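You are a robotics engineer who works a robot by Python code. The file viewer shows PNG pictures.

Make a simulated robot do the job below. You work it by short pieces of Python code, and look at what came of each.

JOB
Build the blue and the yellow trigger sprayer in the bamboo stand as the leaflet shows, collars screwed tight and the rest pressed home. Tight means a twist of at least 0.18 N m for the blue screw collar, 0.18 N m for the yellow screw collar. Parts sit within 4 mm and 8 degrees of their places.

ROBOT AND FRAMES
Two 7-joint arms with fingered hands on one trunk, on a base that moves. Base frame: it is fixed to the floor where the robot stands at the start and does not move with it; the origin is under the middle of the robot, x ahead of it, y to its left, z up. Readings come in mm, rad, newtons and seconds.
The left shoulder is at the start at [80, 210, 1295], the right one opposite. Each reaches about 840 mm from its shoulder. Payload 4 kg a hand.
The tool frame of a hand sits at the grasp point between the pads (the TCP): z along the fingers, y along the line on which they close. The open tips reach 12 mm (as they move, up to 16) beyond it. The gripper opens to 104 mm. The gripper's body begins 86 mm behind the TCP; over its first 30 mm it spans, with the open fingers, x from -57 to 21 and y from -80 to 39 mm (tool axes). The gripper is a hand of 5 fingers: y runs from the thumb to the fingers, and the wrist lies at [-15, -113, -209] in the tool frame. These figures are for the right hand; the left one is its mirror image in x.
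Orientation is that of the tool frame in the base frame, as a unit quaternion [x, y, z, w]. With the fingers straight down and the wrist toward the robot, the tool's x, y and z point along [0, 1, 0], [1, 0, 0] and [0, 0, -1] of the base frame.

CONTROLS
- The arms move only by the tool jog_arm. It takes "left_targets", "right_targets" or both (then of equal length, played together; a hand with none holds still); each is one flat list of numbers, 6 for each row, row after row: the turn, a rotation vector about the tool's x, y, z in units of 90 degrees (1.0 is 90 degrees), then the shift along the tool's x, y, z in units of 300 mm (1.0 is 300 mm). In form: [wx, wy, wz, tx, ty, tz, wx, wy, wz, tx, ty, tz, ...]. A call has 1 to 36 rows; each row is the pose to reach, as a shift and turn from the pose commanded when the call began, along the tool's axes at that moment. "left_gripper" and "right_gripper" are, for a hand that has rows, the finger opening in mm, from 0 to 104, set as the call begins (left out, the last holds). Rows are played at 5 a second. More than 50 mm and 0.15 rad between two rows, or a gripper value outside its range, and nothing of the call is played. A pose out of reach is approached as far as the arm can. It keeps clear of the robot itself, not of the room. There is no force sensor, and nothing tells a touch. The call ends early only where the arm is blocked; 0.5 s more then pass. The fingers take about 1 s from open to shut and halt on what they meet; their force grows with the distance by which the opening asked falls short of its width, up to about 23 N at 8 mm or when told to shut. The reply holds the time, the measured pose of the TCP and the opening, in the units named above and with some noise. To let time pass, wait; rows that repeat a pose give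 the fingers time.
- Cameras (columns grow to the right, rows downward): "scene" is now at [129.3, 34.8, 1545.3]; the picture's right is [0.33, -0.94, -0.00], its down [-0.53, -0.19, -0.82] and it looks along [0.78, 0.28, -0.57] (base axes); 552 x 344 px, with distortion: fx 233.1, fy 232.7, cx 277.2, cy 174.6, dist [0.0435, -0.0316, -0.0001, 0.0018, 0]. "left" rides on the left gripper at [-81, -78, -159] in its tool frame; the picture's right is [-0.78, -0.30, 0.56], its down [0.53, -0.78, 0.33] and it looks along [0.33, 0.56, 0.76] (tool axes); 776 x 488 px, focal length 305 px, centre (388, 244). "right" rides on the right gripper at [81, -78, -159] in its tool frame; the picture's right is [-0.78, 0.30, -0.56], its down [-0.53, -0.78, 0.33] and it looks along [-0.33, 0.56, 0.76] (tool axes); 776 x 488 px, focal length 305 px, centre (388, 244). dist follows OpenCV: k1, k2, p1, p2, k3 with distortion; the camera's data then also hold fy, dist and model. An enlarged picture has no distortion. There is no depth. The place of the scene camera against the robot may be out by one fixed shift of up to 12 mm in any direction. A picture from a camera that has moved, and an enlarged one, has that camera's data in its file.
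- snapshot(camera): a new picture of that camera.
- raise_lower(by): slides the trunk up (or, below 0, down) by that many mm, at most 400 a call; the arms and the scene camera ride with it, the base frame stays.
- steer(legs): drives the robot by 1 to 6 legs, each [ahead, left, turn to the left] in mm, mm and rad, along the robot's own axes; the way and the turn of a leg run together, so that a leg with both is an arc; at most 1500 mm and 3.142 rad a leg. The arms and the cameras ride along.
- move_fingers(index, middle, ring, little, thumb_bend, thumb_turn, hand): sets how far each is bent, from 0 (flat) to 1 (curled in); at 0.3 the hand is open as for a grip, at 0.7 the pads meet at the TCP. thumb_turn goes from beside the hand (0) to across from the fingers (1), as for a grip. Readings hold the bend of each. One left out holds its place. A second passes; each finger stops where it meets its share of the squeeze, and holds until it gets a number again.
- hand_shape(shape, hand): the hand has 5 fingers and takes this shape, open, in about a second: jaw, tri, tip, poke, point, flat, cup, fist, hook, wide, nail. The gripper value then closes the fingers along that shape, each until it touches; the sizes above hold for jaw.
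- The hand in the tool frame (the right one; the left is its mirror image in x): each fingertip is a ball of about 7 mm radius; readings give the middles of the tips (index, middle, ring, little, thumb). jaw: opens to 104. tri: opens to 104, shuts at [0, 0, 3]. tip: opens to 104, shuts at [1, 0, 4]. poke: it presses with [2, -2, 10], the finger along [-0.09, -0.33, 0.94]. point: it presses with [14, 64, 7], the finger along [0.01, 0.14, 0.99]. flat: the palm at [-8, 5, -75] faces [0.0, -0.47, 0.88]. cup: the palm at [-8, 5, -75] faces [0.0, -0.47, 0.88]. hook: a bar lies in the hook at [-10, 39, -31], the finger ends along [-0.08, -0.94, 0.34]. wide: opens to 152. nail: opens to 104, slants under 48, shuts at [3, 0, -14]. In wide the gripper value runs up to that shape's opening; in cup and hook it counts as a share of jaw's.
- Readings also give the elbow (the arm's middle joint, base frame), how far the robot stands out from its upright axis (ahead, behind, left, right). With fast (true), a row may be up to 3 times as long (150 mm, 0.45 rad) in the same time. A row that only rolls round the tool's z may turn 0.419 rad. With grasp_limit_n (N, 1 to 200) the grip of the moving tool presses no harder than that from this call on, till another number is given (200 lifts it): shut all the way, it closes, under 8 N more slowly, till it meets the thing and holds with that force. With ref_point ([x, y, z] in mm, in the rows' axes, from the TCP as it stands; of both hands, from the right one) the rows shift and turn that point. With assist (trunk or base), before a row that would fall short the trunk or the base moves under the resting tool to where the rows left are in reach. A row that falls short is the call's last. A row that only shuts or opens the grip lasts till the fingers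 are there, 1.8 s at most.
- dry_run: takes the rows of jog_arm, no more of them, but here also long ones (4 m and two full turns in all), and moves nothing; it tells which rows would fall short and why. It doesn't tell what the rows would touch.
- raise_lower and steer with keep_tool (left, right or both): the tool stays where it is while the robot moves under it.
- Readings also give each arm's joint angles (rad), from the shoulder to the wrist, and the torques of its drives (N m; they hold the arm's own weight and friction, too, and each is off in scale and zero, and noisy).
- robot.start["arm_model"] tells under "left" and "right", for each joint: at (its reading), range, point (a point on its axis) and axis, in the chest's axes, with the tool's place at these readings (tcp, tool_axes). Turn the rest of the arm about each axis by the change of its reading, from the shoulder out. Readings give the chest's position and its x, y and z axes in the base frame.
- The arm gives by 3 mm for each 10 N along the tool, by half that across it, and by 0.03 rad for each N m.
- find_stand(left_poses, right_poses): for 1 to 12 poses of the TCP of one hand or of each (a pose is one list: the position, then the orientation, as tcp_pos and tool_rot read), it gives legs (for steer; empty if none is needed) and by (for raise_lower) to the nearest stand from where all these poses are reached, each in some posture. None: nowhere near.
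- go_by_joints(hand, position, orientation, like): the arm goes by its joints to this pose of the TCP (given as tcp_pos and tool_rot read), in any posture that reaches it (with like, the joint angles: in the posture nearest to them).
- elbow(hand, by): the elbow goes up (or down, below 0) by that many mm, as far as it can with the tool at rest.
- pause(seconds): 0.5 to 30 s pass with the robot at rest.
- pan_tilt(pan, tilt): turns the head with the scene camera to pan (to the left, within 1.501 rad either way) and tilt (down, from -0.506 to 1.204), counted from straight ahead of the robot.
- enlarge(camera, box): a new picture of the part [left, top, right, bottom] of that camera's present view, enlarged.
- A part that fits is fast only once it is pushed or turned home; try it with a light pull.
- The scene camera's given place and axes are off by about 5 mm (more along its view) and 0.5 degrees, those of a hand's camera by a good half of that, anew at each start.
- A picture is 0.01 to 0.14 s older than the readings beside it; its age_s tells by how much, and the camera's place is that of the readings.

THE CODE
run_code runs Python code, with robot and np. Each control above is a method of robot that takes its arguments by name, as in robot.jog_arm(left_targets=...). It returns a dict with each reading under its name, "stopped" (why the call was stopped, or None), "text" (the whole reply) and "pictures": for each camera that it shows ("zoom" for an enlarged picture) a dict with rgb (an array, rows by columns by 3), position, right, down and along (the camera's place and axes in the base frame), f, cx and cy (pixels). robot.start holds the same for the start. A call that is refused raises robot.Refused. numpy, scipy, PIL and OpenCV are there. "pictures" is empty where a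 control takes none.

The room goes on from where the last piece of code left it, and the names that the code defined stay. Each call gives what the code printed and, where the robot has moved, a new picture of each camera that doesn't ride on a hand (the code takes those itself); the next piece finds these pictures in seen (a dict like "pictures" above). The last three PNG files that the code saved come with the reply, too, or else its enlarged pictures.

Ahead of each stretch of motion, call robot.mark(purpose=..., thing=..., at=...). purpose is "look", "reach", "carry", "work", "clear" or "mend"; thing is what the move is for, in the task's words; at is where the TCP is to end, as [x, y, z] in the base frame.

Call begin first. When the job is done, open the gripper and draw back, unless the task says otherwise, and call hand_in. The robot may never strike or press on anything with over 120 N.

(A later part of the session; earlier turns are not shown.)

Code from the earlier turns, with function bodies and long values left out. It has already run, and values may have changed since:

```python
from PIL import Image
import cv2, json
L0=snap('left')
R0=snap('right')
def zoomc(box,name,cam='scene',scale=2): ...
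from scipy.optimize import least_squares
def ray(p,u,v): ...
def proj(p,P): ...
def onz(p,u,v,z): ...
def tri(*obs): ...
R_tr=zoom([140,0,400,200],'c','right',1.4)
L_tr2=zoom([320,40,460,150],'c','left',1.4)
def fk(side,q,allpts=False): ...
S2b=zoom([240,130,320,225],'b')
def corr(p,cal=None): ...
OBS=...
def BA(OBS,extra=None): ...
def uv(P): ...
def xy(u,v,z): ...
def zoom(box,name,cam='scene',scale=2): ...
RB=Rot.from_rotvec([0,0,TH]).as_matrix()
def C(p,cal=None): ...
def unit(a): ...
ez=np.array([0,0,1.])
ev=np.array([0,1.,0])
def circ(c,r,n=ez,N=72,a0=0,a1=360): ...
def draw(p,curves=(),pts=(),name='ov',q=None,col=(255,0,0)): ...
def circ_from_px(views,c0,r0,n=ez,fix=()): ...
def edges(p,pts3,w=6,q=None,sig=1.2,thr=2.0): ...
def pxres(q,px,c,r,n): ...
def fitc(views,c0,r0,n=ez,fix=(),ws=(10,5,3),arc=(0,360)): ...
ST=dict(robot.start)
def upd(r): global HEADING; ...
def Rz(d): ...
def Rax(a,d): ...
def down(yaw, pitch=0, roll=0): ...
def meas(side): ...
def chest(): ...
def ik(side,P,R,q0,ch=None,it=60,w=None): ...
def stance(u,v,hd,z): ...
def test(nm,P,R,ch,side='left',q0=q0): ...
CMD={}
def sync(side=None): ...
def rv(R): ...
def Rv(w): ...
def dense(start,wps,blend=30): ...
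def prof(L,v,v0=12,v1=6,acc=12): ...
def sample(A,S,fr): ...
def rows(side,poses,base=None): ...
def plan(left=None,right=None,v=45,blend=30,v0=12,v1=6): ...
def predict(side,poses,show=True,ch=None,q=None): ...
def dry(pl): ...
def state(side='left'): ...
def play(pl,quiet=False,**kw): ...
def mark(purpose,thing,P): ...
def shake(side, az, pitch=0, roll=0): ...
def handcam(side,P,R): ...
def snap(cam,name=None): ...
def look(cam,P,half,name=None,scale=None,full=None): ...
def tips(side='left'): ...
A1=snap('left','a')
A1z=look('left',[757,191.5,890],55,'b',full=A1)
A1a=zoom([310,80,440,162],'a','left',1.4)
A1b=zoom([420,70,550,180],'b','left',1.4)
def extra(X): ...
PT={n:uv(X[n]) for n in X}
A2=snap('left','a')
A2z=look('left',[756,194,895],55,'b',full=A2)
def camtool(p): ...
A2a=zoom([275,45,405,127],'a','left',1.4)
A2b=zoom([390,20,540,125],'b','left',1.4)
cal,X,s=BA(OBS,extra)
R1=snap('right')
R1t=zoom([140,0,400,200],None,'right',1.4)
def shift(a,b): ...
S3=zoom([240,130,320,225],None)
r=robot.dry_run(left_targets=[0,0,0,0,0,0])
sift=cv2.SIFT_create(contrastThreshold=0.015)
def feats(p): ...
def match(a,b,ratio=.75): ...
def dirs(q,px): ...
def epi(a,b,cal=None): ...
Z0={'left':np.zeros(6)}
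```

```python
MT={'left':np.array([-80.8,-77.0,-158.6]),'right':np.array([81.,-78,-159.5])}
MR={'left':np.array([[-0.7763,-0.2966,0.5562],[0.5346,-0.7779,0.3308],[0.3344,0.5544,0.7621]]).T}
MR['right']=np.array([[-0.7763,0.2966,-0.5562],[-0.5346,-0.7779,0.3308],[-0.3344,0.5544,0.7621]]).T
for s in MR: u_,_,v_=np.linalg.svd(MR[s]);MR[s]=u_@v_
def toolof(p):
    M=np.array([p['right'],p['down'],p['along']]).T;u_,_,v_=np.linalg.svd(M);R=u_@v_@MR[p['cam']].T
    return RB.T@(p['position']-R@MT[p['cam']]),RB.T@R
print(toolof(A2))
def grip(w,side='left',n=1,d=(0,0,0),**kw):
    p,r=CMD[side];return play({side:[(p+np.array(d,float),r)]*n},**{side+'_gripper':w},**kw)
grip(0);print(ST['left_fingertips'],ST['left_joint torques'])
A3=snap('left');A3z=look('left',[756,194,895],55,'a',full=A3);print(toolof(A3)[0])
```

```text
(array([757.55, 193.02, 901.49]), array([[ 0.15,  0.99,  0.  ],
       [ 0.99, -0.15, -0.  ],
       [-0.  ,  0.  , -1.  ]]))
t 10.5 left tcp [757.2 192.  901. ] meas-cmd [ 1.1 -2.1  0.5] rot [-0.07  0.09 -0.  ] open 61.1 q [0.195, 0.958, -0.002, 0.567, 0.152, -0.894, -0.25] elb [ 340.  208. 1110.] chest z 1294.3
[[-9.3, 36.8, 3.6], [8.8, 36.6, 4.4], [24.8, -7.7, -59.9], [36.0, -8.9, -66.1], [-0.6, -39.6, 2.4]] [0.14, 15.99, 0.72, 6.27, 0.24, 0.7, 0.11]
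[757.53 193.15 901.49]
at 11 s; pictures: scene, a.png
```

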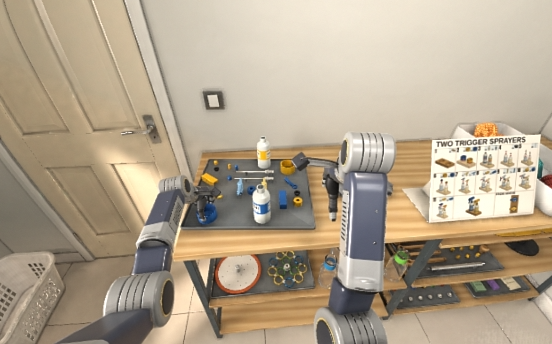

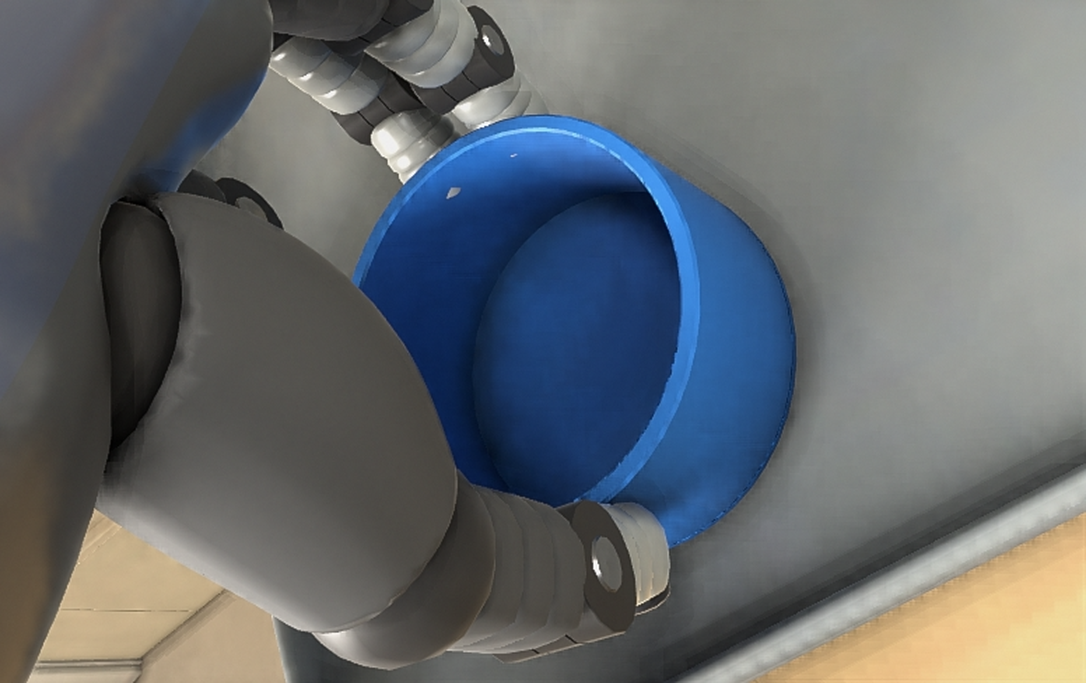

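```python
def axis_of(n0,a,b):
    n0=unit(n0);e1=unit(np.cross(ev,n0) if abs(n0[1])<.9 else np.cross(n0,ez));e2=np.cross(n0,e1)
    return unit(n0+np.radians(a)*e1+np.radians(b)*e2)
def fitrev(views,c0,n0,rings,ws=(8,5,3),prior=(5,5,5,5,5),name=None,qs=None,thr=2.0):
    """rings: (r,h,a0,a1[,view indices]); solid of revolution with origin c0, axis n0"""
    qs=qs or [C(p) for p in views];x=np.zeros(5);c0=np.array(c0,float)
    def geo(x): n=axis_of(n0,x[3],x[4]);return c0+x[:3],n
    for w in ws:
        c,n=geo(x);E=[]
        for i,(p,q) in enumerate(zip(views,qs)):
            for g in rings:
                if len(g)>4 and i not in g[4]: continue
                e=edges(p,circ(c+g[1]*n,g[0],n,max(8,int((g[3]-g[2])/5)),g[2],g[3]),w,q,thr=thr)
                if len(e): E.append((q,e,g))
        def res(x):
            c,n=geo(x);return np.concatenate([pxres(q,e,c+g[1]*n,g[0],n) for q,e,g in E]+[x/np.array(prior)])
        s=least_squares(res,x+1e-3,loss='cauchy',f_scale=1.0,x_scale=1,jac='3-point',diff_step=None);x=s.x
    c,n=geo(x)
    if name:
        for i,(p,q) in enumerate(zip(views,qs)): draw(p,[circ(c+g[1]*n,g[0],n,max(8,int((g[3]-g[2])/5)),g[2],g[3]) for g in rings if len(g)<5 or i in g[4]],name=name+str(i),q=q)
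    return c,n,round(float(np.median(abs(s.fun[:-5]))),2)
def tilt(n): return np.degrees(np.arctan2(n[:2],n[2])).round(2)
BOOT=[(34.75,0,-150,40),(31.75,0,-150,40),(31.75,-36.1,-10,90),(34.75,-38.2,200,280)]
c2,n2,e=fitrev([A2z],[757.6,195.8,901.3],ez,BOOT);print(c2,tilt(n2),e)
c3,n3,e=fitrev([A3z],[759.5,196.5,901.3],ez,BOOT,ws=(14,8,5,3),name='o');print(c3,tilt(n3),e)
```

```text
[757.03 195.27 902.33] [-0.17 -0.05] 0.22
[760.27 195.14 902.44] [-0.09 -0.2 ] 0.27
at 11 s; pictures: o0.png
```

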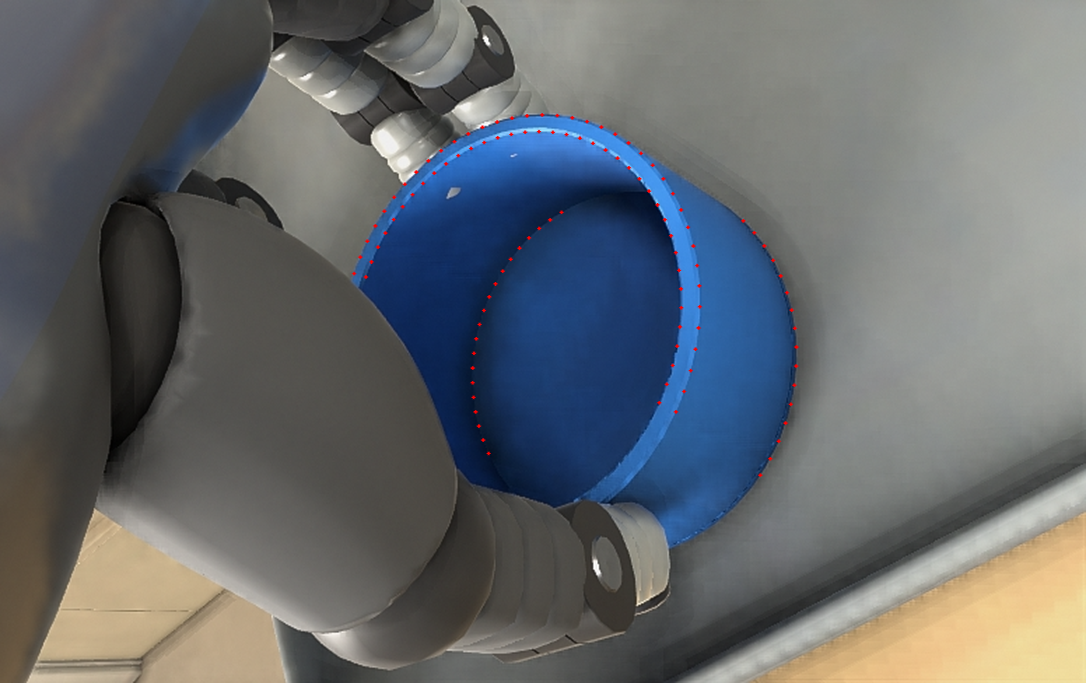

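```python
def basepose():
    x,y,h=ST['robot x, y, heading'];return RB.T@np.array([x,y,0.]),np.degrees(h)-8.3
def drive(u,v,hd=None,**kw):
    p,h=basepose()
    cR=chest()[1];h=np.degrees(np.arctan2(cR[1,0],cR[0,0]))
    hd=h if hd is None else hd;th=np.radians(hd-h);d=(Rz(h).T@(np.array([u,v,0.])-p))[:2]
    if abs(th)>1e-4: d=np.linalg.solve(np.array([[np.sin(th),np.cos(th)-1],[1-np.cos(th),np.sin(th)]])/th,d)
    r=upd(robot.steer(legs=[[float(d[0]),float(d[1]),float(th)]],**kw));sync()
    print('base',basepose(),'out',ST['stands out'],'left',meas('left')[0]);return r
mark('carry','blue boot',[1134,-524,905])
p,r=CMD['left']
pl=plan(left=[(p+[0,0,60],r),(Rz(-8.3)@[600,480,1085],down(28-8.3))])
predict('left',pl['left'])
play(pl)
A4=snap('left');A4z=look('left',meas('left')[0],55,'a',full=A4)
P,R=toolof(A4);P3,R3=toolof(A3);cb=R3.T@(c3-P3);print(cb)
c4,n4,e=fitrev([A4z],P+R@cb,ez,[(34.75,0,-120,70),(31.75,0,-120,70),(31.75,-36.1,20,120),(34.75,-38.2,230,310)]);print(R.T@(c4-P),tilt(n4),e)
```

```text
0 err 0 [ 0.2   0.97 -0.    0.58  0.15 -0.92 -0.25] elb [ 346.  209. 1108.] wr [ 646.  225. 1122.]
  2 err 0 [ 0.21  0.98 -0.    0.73  0.13 -1.07 -0.21] elb [ 347.  212. 1110.] wr [ 641.  232. 1171.]
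  4 err 0 [ 0.3   0.92  0.01  0.99  0.07 -1.27 -0.13] elb [ 335.  231. 1097.] wr [ 607.  278. 1217.]
  6 err 0 [ 0.39  0.93  0.04  1.14  0.01 -1.42 -0.08] elb [ 332.  251. 1098.] wr [ 575.  325. 1259.]
  8 err 0 [ 0.45  0.96  0.06  1.2  -0.02 -1.51 -0.05] elb [ 334.  266. 1105.] wr [ 556.  356. 1287.]
  9 err 0 [ 0.47  0.97  0.07  1.21 -0.03 -1.53 -0.05] elb [ 335.  270. 1108.] wr [ 551.  364. 1294.]
t 13.0 left tcp [ 663.3  387.4 1086.1] meas-cmd [ 0.3 -0.9  1.1] rot [-0.1   0.23 -0.01] open 60.2 q [0.463, 0.969, 0.075, 1.22, -0.038, -1.543, -0.047] elb [ 333.  267. 1109.] chest z 1294.0
[ 2.37  2.42 -0.95]
[ 2.54  2.63 -0.89] [ 0.42 -0.63] 0.3
at 13 s; pictures: scene, a.png
```

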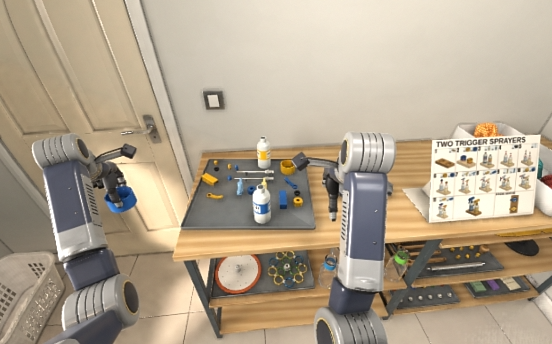

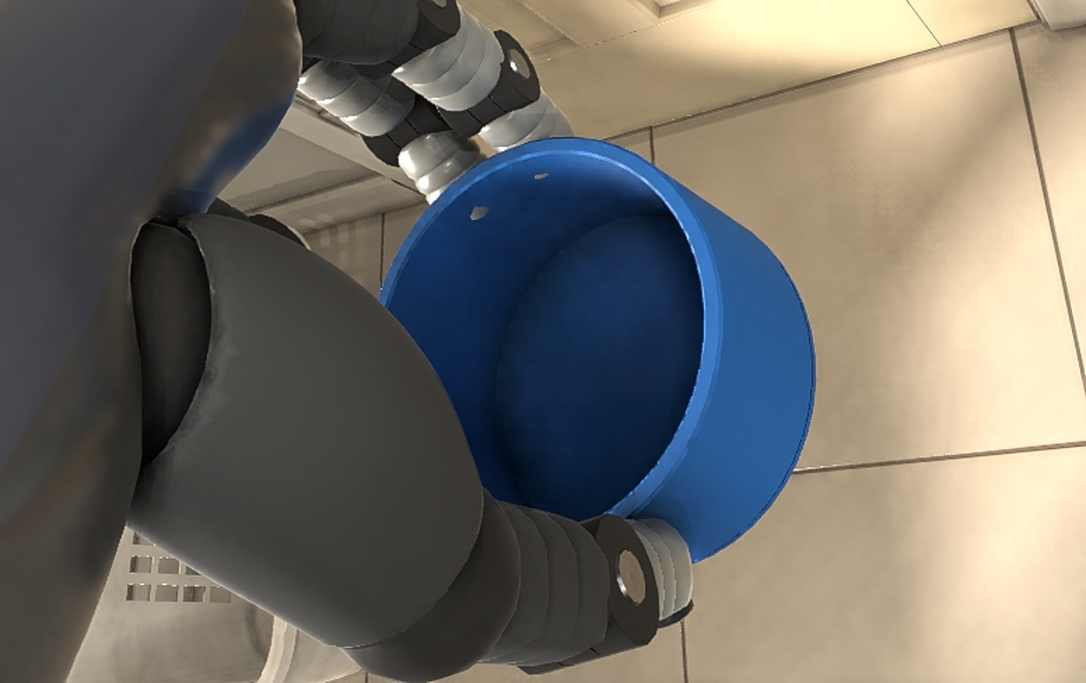

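```python
drive(215,-440,-45)
upd(robot.pan_tilt(pan=0.75,tilt=0.66))
B1=snap('left','a')
```

```text
base (array([ 208.95, -442.9 ,    0.  ]), np.float64(-45.54225668350351)) out [662.0, 270.0, 543.0, 296.0] left [ 971.67 -536.89 1086.3 ]
at 18 s; pictures: scene, a.png
```

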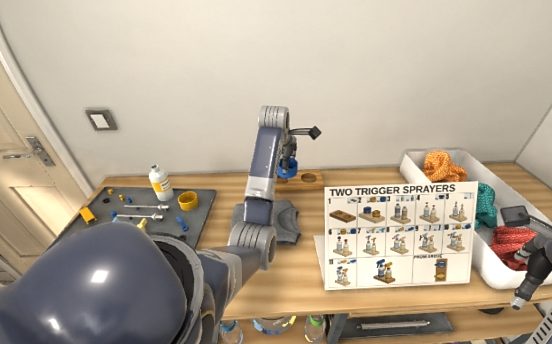

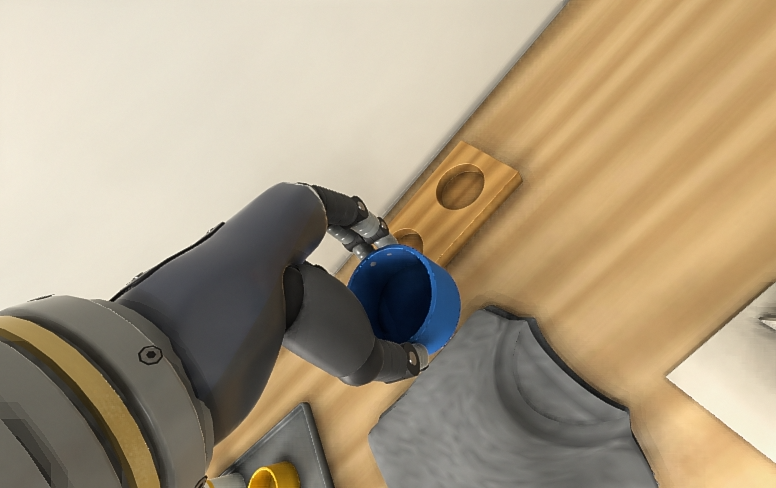

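```python
B1z=look('left',[1134,-620,886],90,'a',full=B1)
B1s=look('scene',[1134,-600,886],130,'b')
x,e,E=fitc([B1z],[1134.2,-647.5,886],35.5,fix=(2,),ws=(25,12,6,3));print(x,e)
x,e,E=fitc([B1s],[1134.2,-647.5,886],35.5,fix=(2,),ws=(20,10,5,3));print(x,e)
z=zoom([360,250,470,290],'c')
```

```text
[1138.85 -650.11  886.     35.89] 0.2
[1135.42 -649.92  886.     35.79] 0.25
at 18 s; pictures: a.png, b.png, c.png
```

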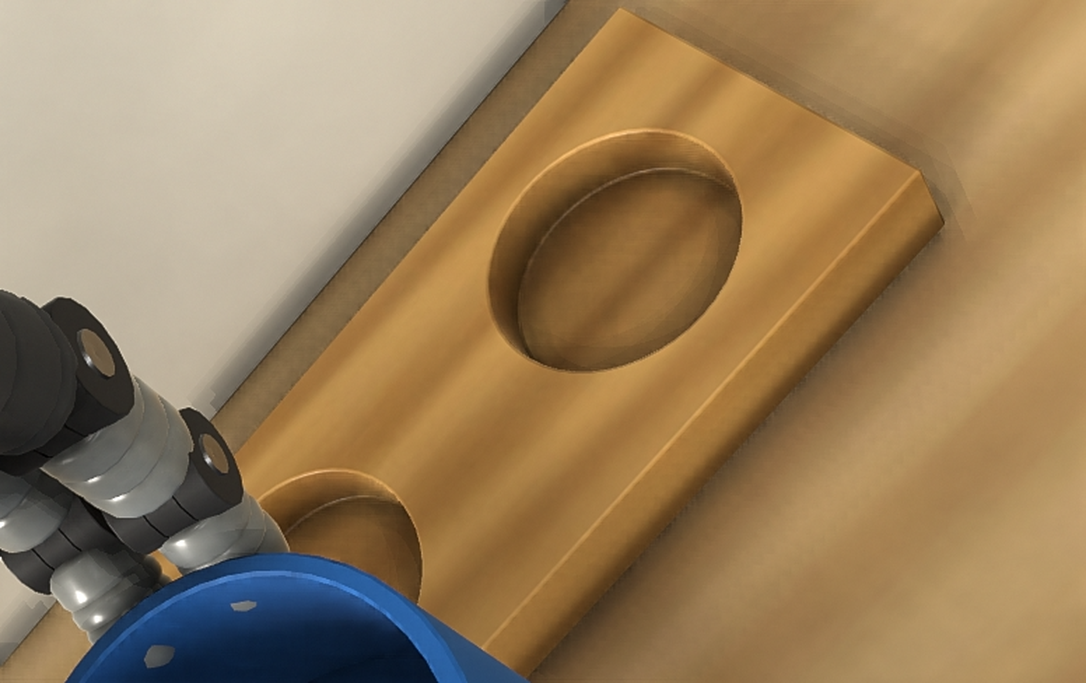

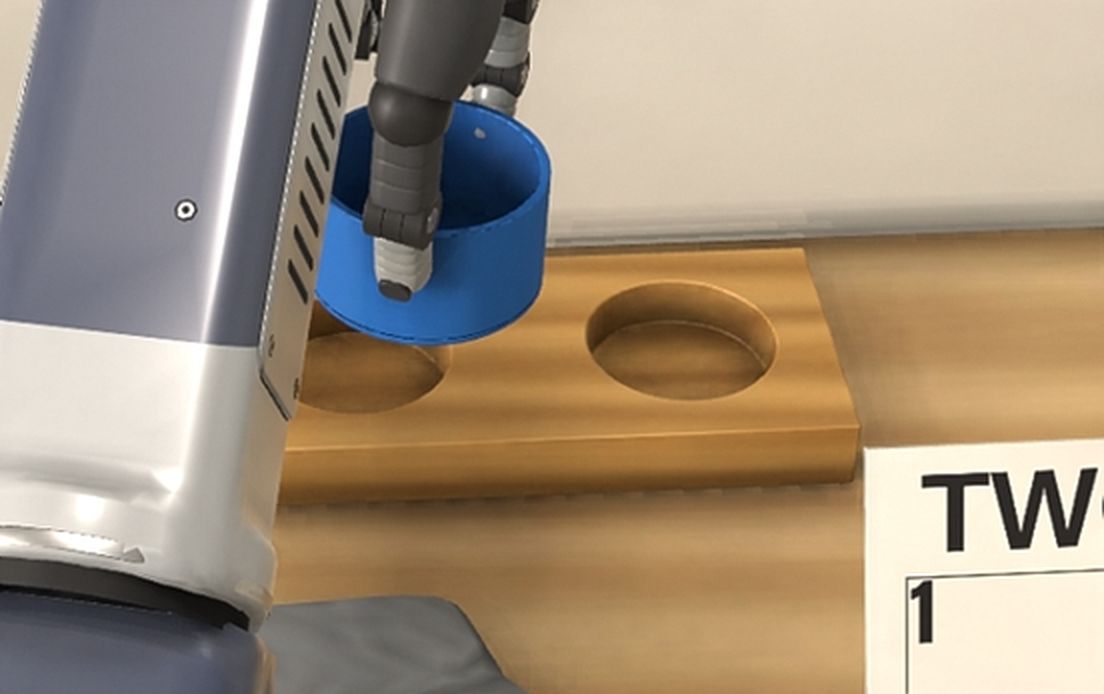

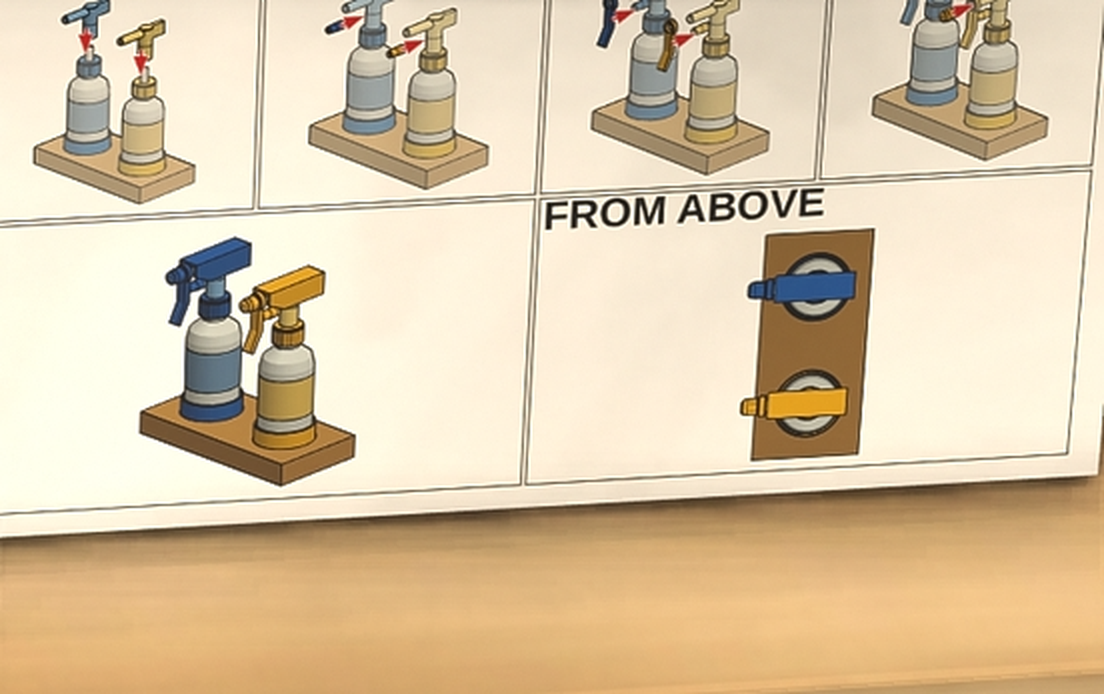

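```python
drive(339,-462,-45)
P,R=meas('left');print(np.degrees(np.arctan2(R[1,1],R[0,1])))
Rt=down(-15)
cbt=np.array([2.54,2.63,-0.89])
pl=plan(left=[(np.array([1137,-528,955])-Rt@cbt,Rt)],v=40);predict('left',pl['left']);dry(pl)
```

```text
base (array([ 340.41, -461.07,    0.  ]), np.float64(-45.25577778593809)) out [662.0, 270.0, 544.0, 295.0] left [1102.56 -549.92 1086.3 ]
-17.0600642760332
  0 err 0 [ 0.46  0.96  0.07  1.19 -0.04 -1.5  -0.04] elb [ 767. -445. 1104.] wr [1001. -501. 1284.]
  1 err 0 [ 0.47  0.93  0.08  1.17 -0.04 -1.45 -0.05] elb [ 762. -442. 1098.] wr [1006. -499. 1264.]
  2 err 0 [ 0.48  0.89  0.08  1.12 -0.04 -1.37 -0.05] elb [ 756. -437. 1089.] wr [1012. -495. 1235.]
  3 err 0 [ 0.49  0.86  0.09  1.06 -0.03 -1.27 -0.06] elb [ 750. -433. 1082.] wr [1019. -491. 1203.]
  4 err 0 [ 0.5   0.84  0.09  1.01 -0.03 -1.2  -0.06] elb [ 747. -430. 1079.] wr [1025. -488. 1179.]
  5 err 0 [ 0.51  0.83  0.09  0.97 -0.03 -1.15 -0.06] elb [ 746. -429. 1077.] wr [1028. -486. 1163.]
6 rows; every row is in reach
left fingertips at the last pose, as now bent (base frame): [[1233.0, -373.0, 950.0], [1236.0, -356.0, 950.0], [1196.0, -335.0, 1020.0], [1197.0, -323.0, 1025.0], [1159.0, -356.0, 951.0]]
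at 20 s; pictures: scene
```

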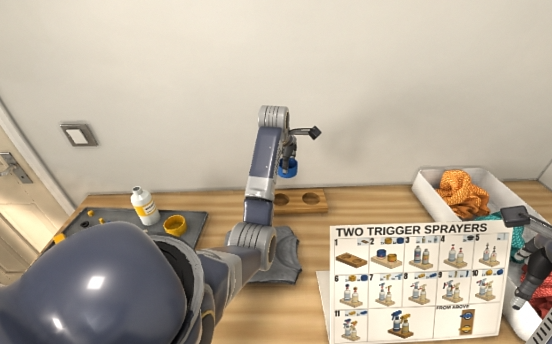

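```python
B2=snap('left');B2z=look('left',[1136,-590,886],110,None,full=B2)
for v in (-528,-650):
    x,e,E=fitc([B2z],[1137,v,886],35.7,fix=(2,),ws=(20,10,6,3),arc=(0,360) if v<-600 else (170,330));print(x,e)
play(pl)
B3=snap('left');B3z=look('left',[1136,-540,905],75,'a',full=B3)
B3s=look('scene',[1136,-560,905],90,'b')
```

```text
[1139.24 -524.02  886.     35.71] 0.12
[1139.57 -648.03  886.     35.92] 0.19
t 21.6 left tcp [1134.8 -530.5  953.7] meas-cmd [ 1.  -0.7 -0.4] rot [ 0.09 -0.35  0.05] open 59.0 q [0.504, 0.826, 0.094, 0.979, -0.033, -1.15, -0.068] elb [ 746. -428. 1075.] chest z 1294.2
at 22 s; pictures: scene, a.png, b.png
```

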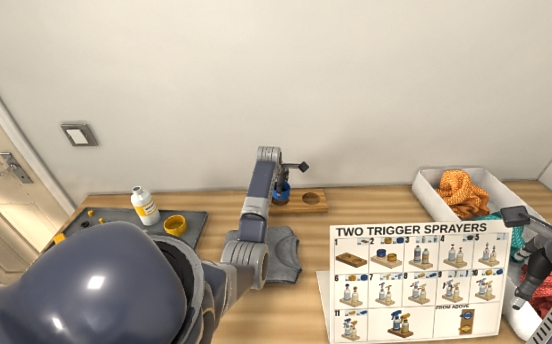

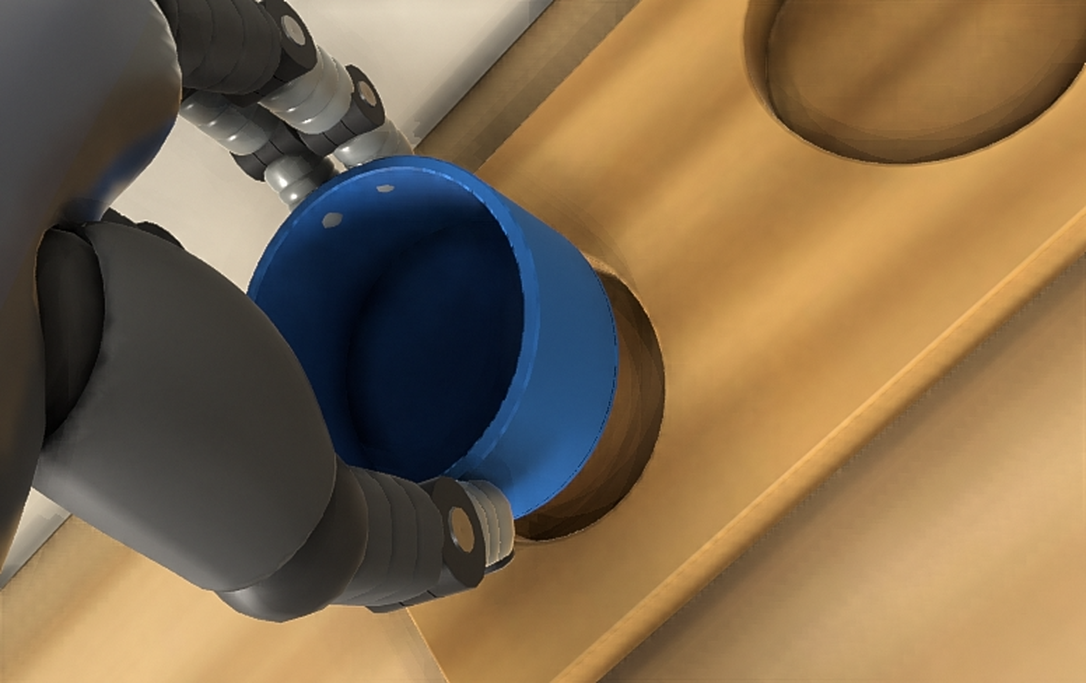

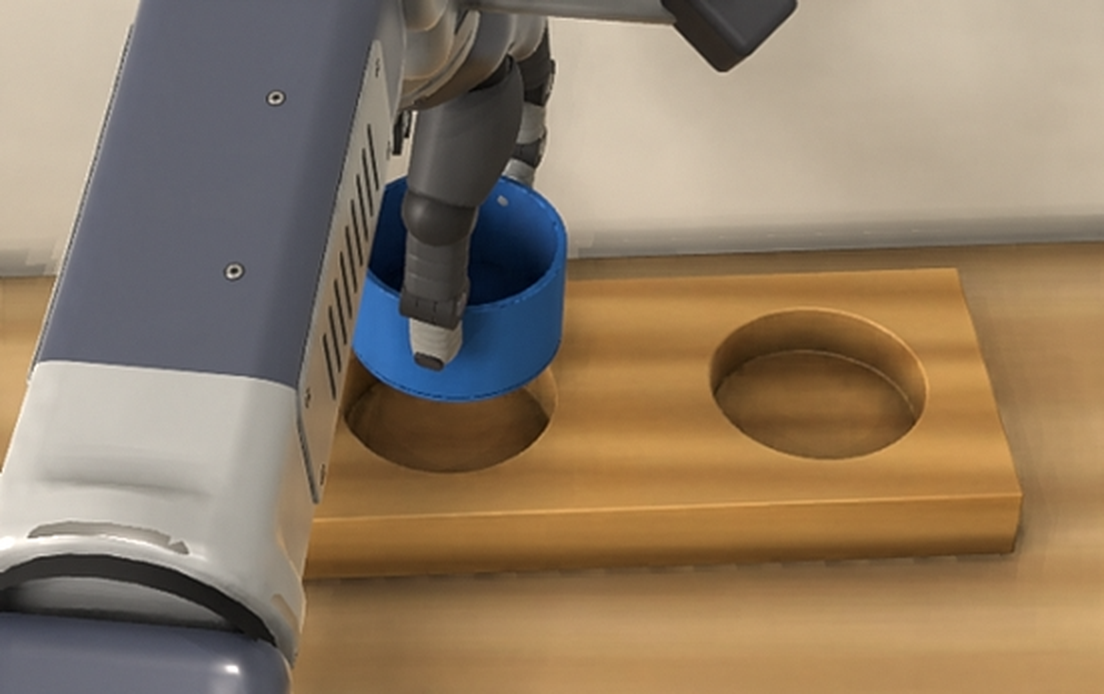

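```python
B3y=look('left',[1138,-648,886],55,None,full=B3)
hy,e,E=fitc([B3y],[1139,-648,886],35.7,fix=(2,),ws=(20,10,6,3));print('Y',hy,e)
print('Y multi',fitc([B3y,B2z],hy[:3],hy[3],ws=(10,6,3))[:2],fitc([B3y,B3s],hy[:3],hy[3],ws=(10,6,3))[:2])
print('depth',fitc([B3y],[hy[0],hy[1],866],hy[3],fix=(0,1,3),arc=(-30,90),ws=(8,4))[:2])
hb,e,E=fitc([B3z],[1139,-524,886],35.7,fix=(2,3),ws=(12,6,3),arc=(170,310));print('B',hb,e)
P,R=toolof(B3)
RB0=[(34.75,0,-155,35),(31.75,0,-155,35),(31.75,-36.1,-15,85),(34.75,-38.2,195,275)]
cB,nB,e=fitrev([B3z],P+R@cbt,ez,RB0,name='o');print(cB,tilt(nB),e,R.T@(cB-P),'bottom',cB-40*nB)
hbs,e,E=fitc([B3s],[1136,-524,886],35.7,fix=(2,3),ws=(12,6,3),arc=(110,290));print('B scene',hbs,e)
x,e,E=fitc([B3s],cB-38.2*nB,34.75,fix=(2,3),ws=(14,6,3),arc=(110,250));print('boot scene',x,e)
```

```text
Y [1140.8  -648.36  886.     35.77] 0.31
Y multi (array([1138.55, -647.08,  890.85,   34.99]), 0.53) (array([1144.85, -650.8 ,  877.08,   37.17]), 0.59)
depth (array([1140.8 , -648.36,  866.72,   35.77]), 0.68)
B [1140.42 -524.6   886.     35.7 ] 0.23
[1139.43 -527.51  955.14] [-0.64 -0.96] 0.32 [ 2.53  2.71 -1.02] bottom [1139.88 -526.85  915.15]
B scene [1135.27 -526.34  886.     35.7 ] 0.2
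boot scene [1135.19 -529.09  916.95   34.75] 0.34
at 22 s; pictures: o0.png
```

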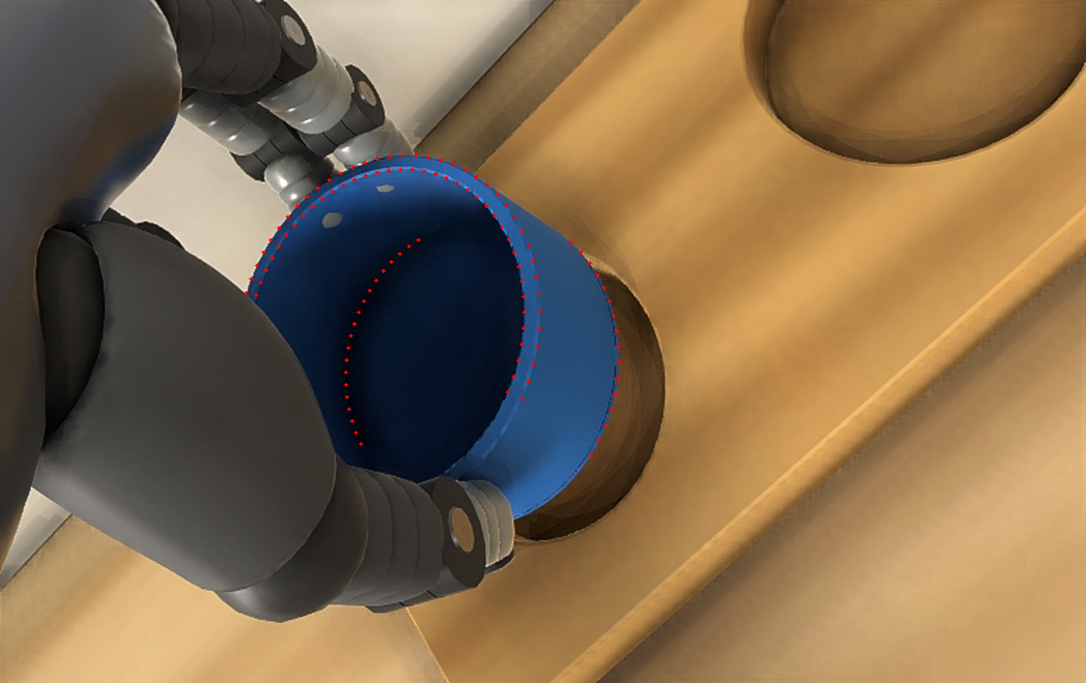

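```python
def rot_between(a,b):
    a=unit(a);b=unit(b);x=np.cross(a,b);s=np.linalg.norm(x)
    return np.eye(3) if s<1e-9 else Rv(x/s*np.arctan2(s,a@b))
def moved(c,c2,dR=np.eye(3),side='left'):
    """commanded pose that takes the held point c to c2, turned by dR"""
    p,r=CMD[side];return (np.array(c2,float)+dR@(p-np.array(c,float)),dR@r)
def tq(side='left'): return np.array(ST[side+'_joint torques'])
t1=moved(cB-40*nB,[1140.3,-524.4,888],rot_between(nB,ez))
play(plan(left=[t1],v=15))
B4=snap('left');B4z=look('left',[1136,-530,895],65,'a',full=B4);P,R=toolof(B4);print(P,P-CMD['left'][0],tq())
hb,e,E=fitc([B4z],[1140.4,-524.6,886],35.7,fix=(2,3),ws=(4,3),arc=(190,290));print('B',hb,e)
cB,nB,e=fitrev([B4z],P+R@cbt,ez,RB0,ws=(4,3));print(cB,tilt(nB),e,R.T@(cB-P),'bottom',cB-40*nB)
B4y=look('left',[1138,-648,886],55,None,full=B4)
hy,e,E=fitc([B4y],[1140,-648,886],35.7,fix=(2,),ws=(20,10,6,3));print('Y',hy,e)
B4s=look('scene',[1136,-530,895],65,'b')
```

```text
t 23.1 left tcp [1135.5 -527.9  927.4] meas-cmd [ 0.8 -1.3  0.3] rot [ 0.45 -0.29  0.05] open 59.0 q [0.517, 0.801, 0.105, 0.93, -0.012, -1.086, -0.086] elb [ 738. -426. 1072.] chest z 1294.2
[1133.8  -525.34  926.77] [-0.86  1.34 -0.3 ] [ 0.03 14.52  0.06  6.12  0.09  0.74  0.09]
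B [1139.84 -524.29  886.     35.7 ] 1.47
[1137.02 -523.62  927.8 ] [ 0.09 -0.37] 0.29 [ 2.49  2.65 -1.07] bottom [1136.95 -523.36  887.8 ]
Y [1138.41 -647.88  886.     35.59] 0.28
at 23 s; pictures: scene, a.png, b.png
```

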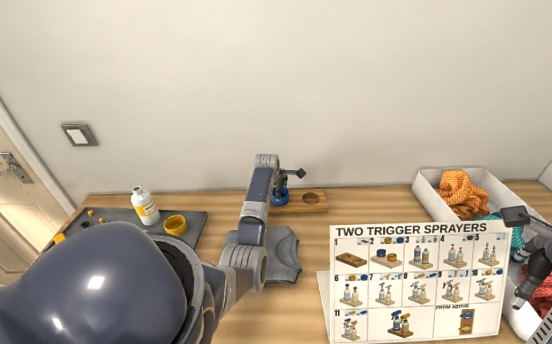

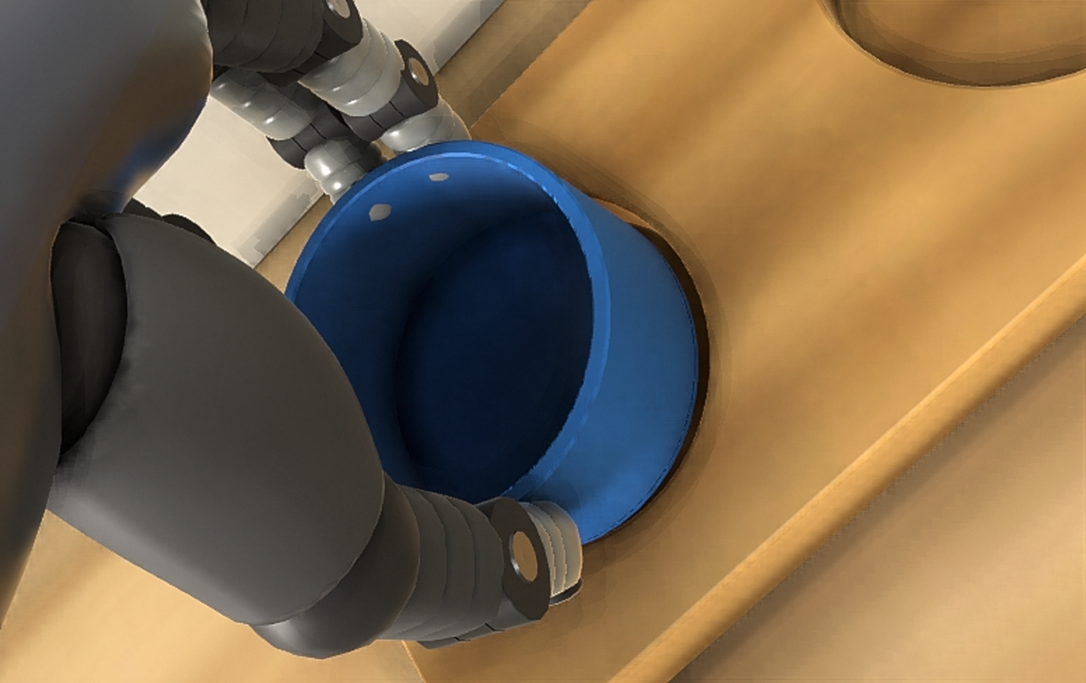

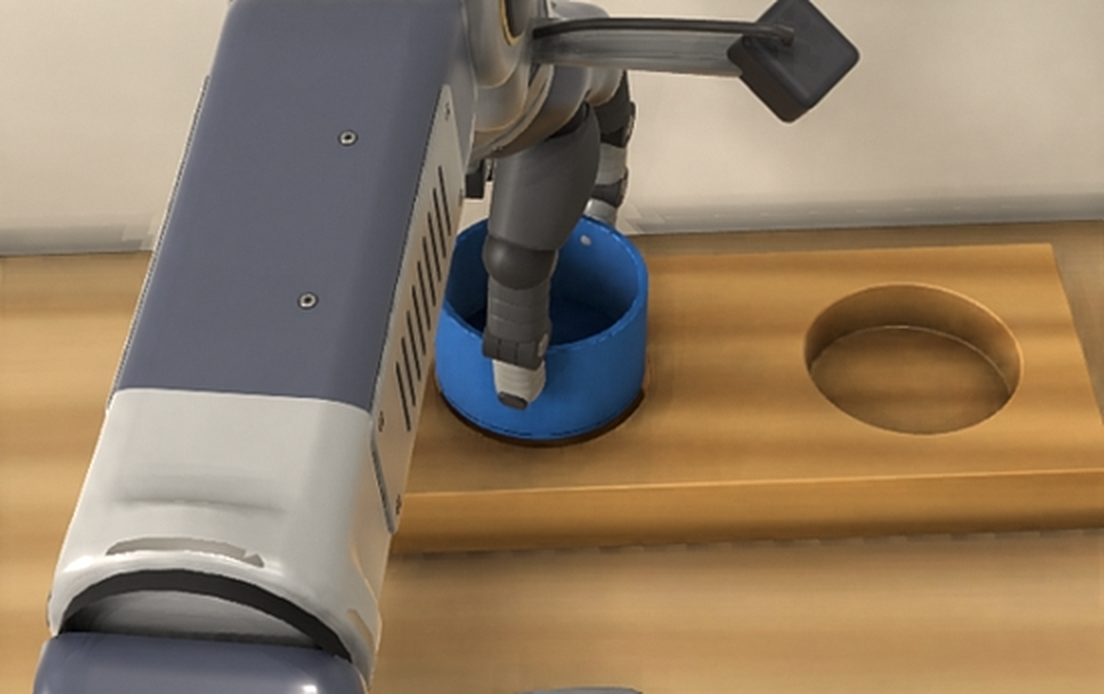

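```python
def jac(side='left'):
    p,r,pts,axs=fk(side,ST[side+'_joint angles'],True);cR=chest()[1]
    return np.r_[cR@np.cross(axs,p-pts).T/1000,cR@axs.T]
def wrench(t0,side='left'):
    """force and torque that the hand puts on the world (room axes)"""
    J=jac(side);w=1/np.array([.3,.3,.2,.15,.05,.05,.04]);d=tq(side)-t0
    F=np.linalg.lstsq(J[:3].T*w[:,None],d*w,rcond=None)[0]
    W=np.linalg.lstsq(J.T*w[:,None],d*w,rcond=None)[0]
    return F.round(1),W.round(2),d.round(2)
def rel(d,side='left',v=10,v1=3,R=None,**kw):
    p,r=CMD[side];return play(plan(**{side:[(p+np.array(d,float),r if R is None else R@r)]},v=v,v0=min(v,6),v1=v1),**kw)
T0=tq();mark('work','blue boot',CMD['left'][0]-[0,0,22])
p,r=CMD['left']
play(plan(left=[(p+[.8,-.7,-1.5],r),(p+[.8,-.7,-20],r)],v=6,blend=0,v1=4));print(wrench(T0))
rel([0,0,-5],v=3);print(wrench(T0),ST['left_fingertips'])
B5=snap('left');B5z=look('left',[1136,-530,895],65,'a',full=B5);B5s=look('scene',[1136,-530,895],65,'b')
```

```text
t 24.1 left tcp [1136.5 -527.8  907.3] meas-cmd [ 1.  -0.4  0.2] rot [-0.18 -0.16 -0.11] open 58.7 q [0.518, 0.794, 0.11, 0.874, -0.002, -1.025, -0.091] elb [ 736. -421. 1071.] chest z 1294.1
(array([ 0.2, -0.1,  0.3]), array([ 1.65,  0.38,  0.23, -0.13,  0.3 , -0.15]), array([0.24, 0.47, 0.25, 0.09, 0.05, 0.08, 0.  ]))
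t 24.7 left tcp [1135.8 -527.3  903.7] meas-cmd [0.3 0.1 1.6] rot [-0.22 -0.32 -0.11] open 58.7 q [0.518, 0.789, 0.11, 0.869, -0.002, -1.012, -0.091] elb [ 735. -424. 1069.] chest z 1294.2
(array([ 0.3, -0.4, -2.9]), array([-1.88,  0.82, -2.94, -0.28, -0.47, -0.04]), array([-0.06, -2.03,  0.34, -1.  ,  0.01, -0.23, -0.02])) [[-9.3, 36.8, 3.6], [8.8, 36.6, 4.4], [25.0, -4.8, -66.4], [36.7, -6.2, -70.8], [-0.6, -39.6, 2.4]]
at 25 s; pictures: scene, a.png, b.png
```

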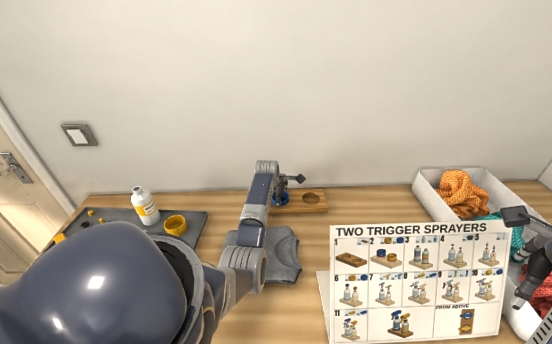

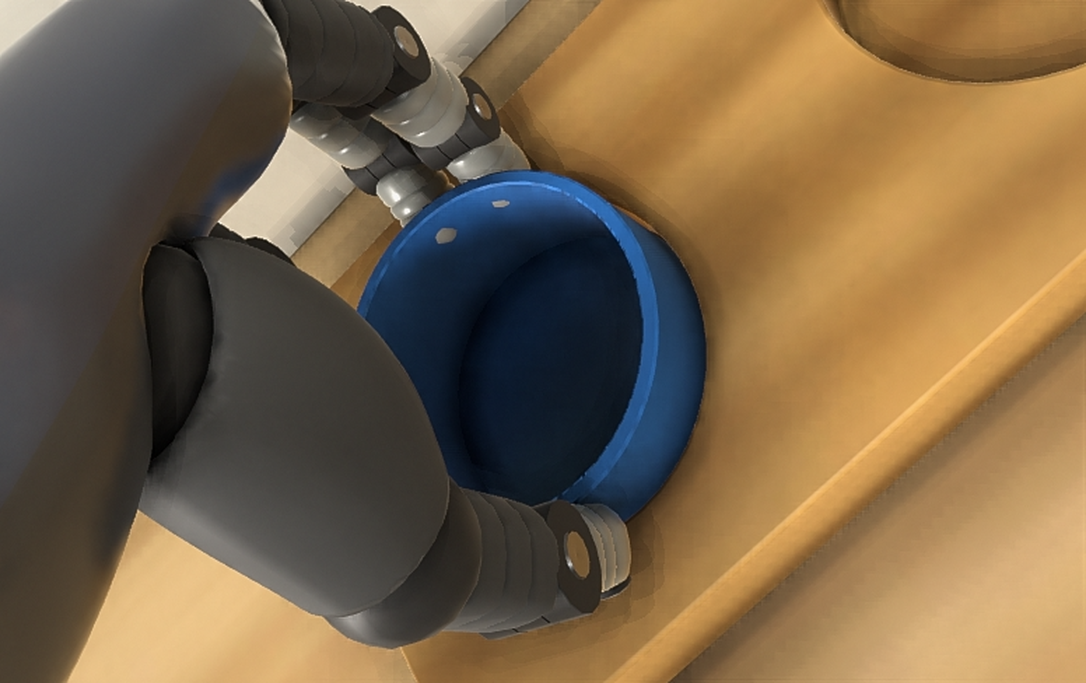

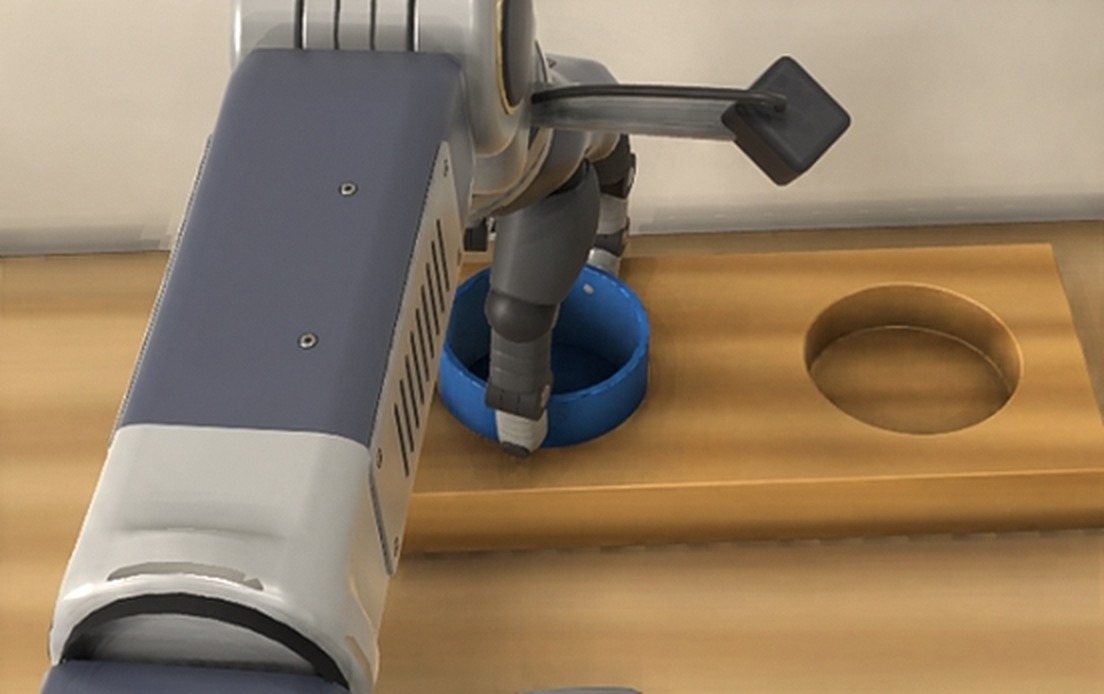

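```python
def headfit(p,c0,r,arc,fix=(0,1,3)): return fitc([p],c0,r,fix=fix,ws=(8,4,3),arc=arc)[:2]
print(headfit(B5s,[1135.3,-526.3,904],34.75,(215,330)))
rel([0,0,-4],v=3);print(wrench(T0),ST['left_fingertips'])
B6s=look('scene',[1136,-530,895],65,None);print(headfit(B6s,[1135.3,-526.3,904],34.75,(215,330)))
```

```text
(array([1135.3 , -526.3 ,  906.08,   34.75]), 0.62)
t 25.5 left tcp [1135.9 -527.4  903.2] meas-cmd [ 0.4 -0.   5.1] rot [-0.34 -0.54 -0.03] open 58.5 q [0.518, 0.791, 0.11, 0.86, -0.002, -1.002, -0.091] elb [ 734. -424. 1071.] chest z 1294.3
(array([ 0.4, -0.6, -8.1]), array([ 3.64, -0.72, -8.19,  0.  ,  0.69, -0.1 ]), array([-0.29, -4.2 ,  0.46, -3.42, -0.11, -0.83, -0.01])) [[-9.3, 36.8, 3.6], [8.8, 36.6, 4.4], [25.0, -4.8, -66.4], [36.7, -6.2, -70.8], [-0.6, -39.6, 2.4]]
(array([1135.3 , -526.3 ,  905.9 ,   34.75]), 0.89)
at 26 s; pictures: scene, 109_zoom.png
```

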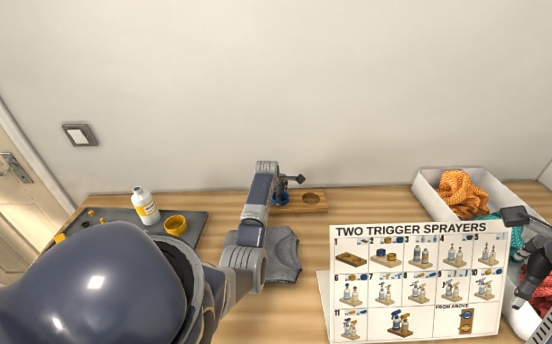

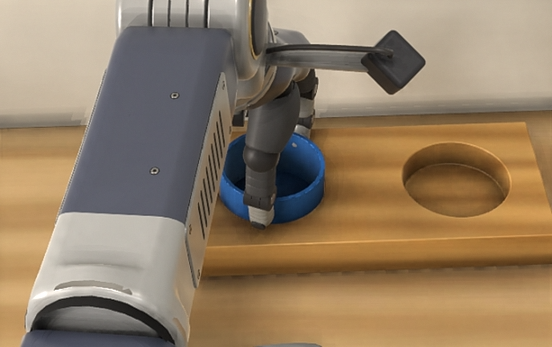

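```python
rel([0,0,9],v=4);print(wrench(T0))
B7s=look('scene',[1136,-530,895],65,'a');print(headfit(B7s,[1135.3,-526.3,906],34.75,(215,330)))
for p in (B5s,B6s,B7s): print(fitc([p],[1135.5,-650,886],35.7,fix=(2,3))[:2])
```

```text
t 26.5 left tcp [1135.6 -527.   907. ] meas-cmd [ 0.2  0.4 -0.1] rot [-0.12 -0.26 -0.11] open 58.3 q [0.518, 0.789, 0.11, 0.883, -0.002, -1.026, -0.091] elb [ 737. -424. 1069.] chest z 1294.2
(array([-0.9, -0. ,  0.1]), array([ 1.6 ,  0.19,  0.08, -0.07,  0.53, -0.1 ]), array([-0.01,  0.15,  0.44, -0.22,  0.06, -0.18,  0.05]))
(array([1135.3 , -526.3 ,  908.67,   34.75]), 0.4)
(array([1136.36, -650.07,  886.  ,   35.7 ]), 0.34)
(array([1136.19, -650.08,  886.  ,   35.7 ]), 0.29)
(array([1136.02, -650.01,  886.  ,   35.7 ]), 0.31)
at 27 s; pictures: scene, a.png
```

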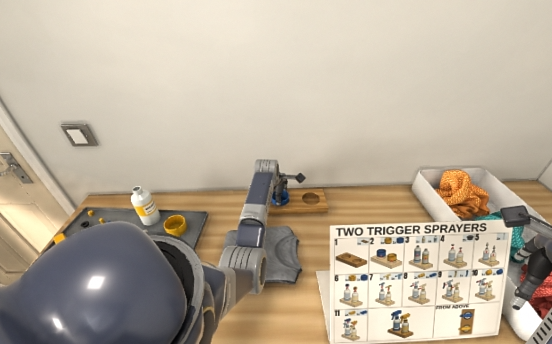

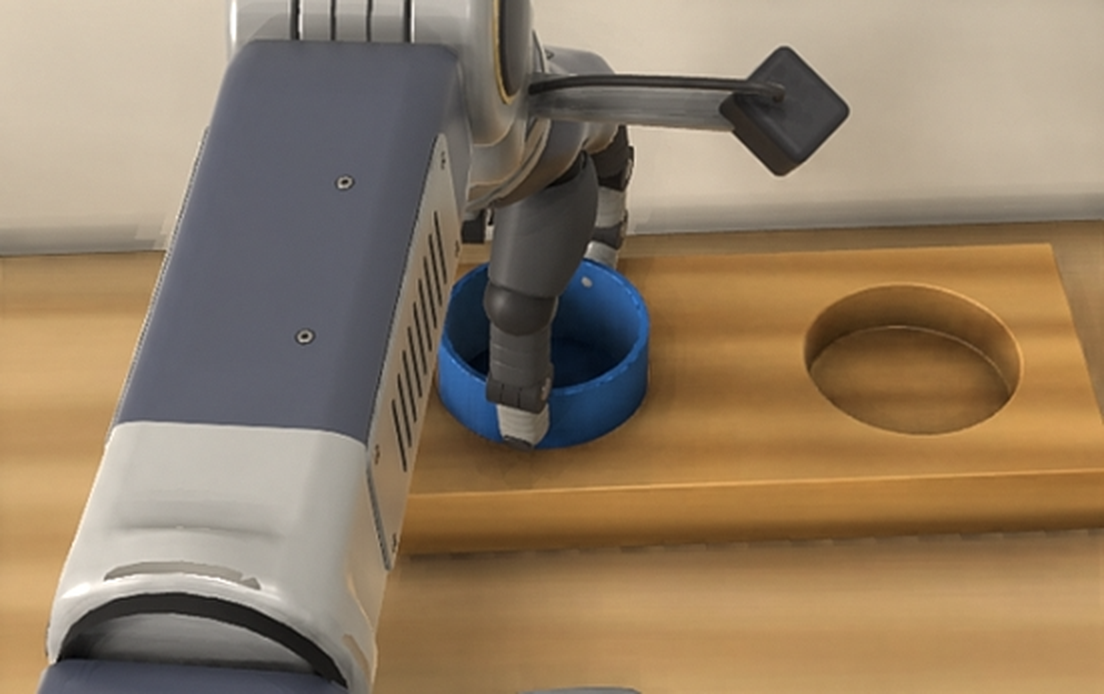

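```python
def step(dz,c0,r,arc,P0=None):
    rel([0,0,dz],v=4,quiet=True);p=look('scene',P0 if P0 is not None else c0,65,None)
    print('cmd z %.1f meas %.1f'%(CMD['left'][0][2],meas('left')[0][2]),wrench(T0)[0],ST['left_opening'],headfit(p,c0,r,arc));return p
p=step(-13,[1135.3,-526.3,906],34.75,(215,330))
p=step(-4,[1135.3,-526.3,906],34.75,(215,330))
Image.fromarray(p['rgb']).save('a.png')
```

```text
cmd z 894.1 meas 902.8 [  2.2  -0.6 -11.3] 58.2 (array([1135.3 , -526.3 ,  905.92,   34.75]), 0.85)
cmd z 890.1 meas 902.3 [  3.1  -1.5 -16.5] 57.9 (array([1135.3 , -526.3 ,  905.93,   34.75]), 1.04)
at 28 s; pictures: scene, a.png
```

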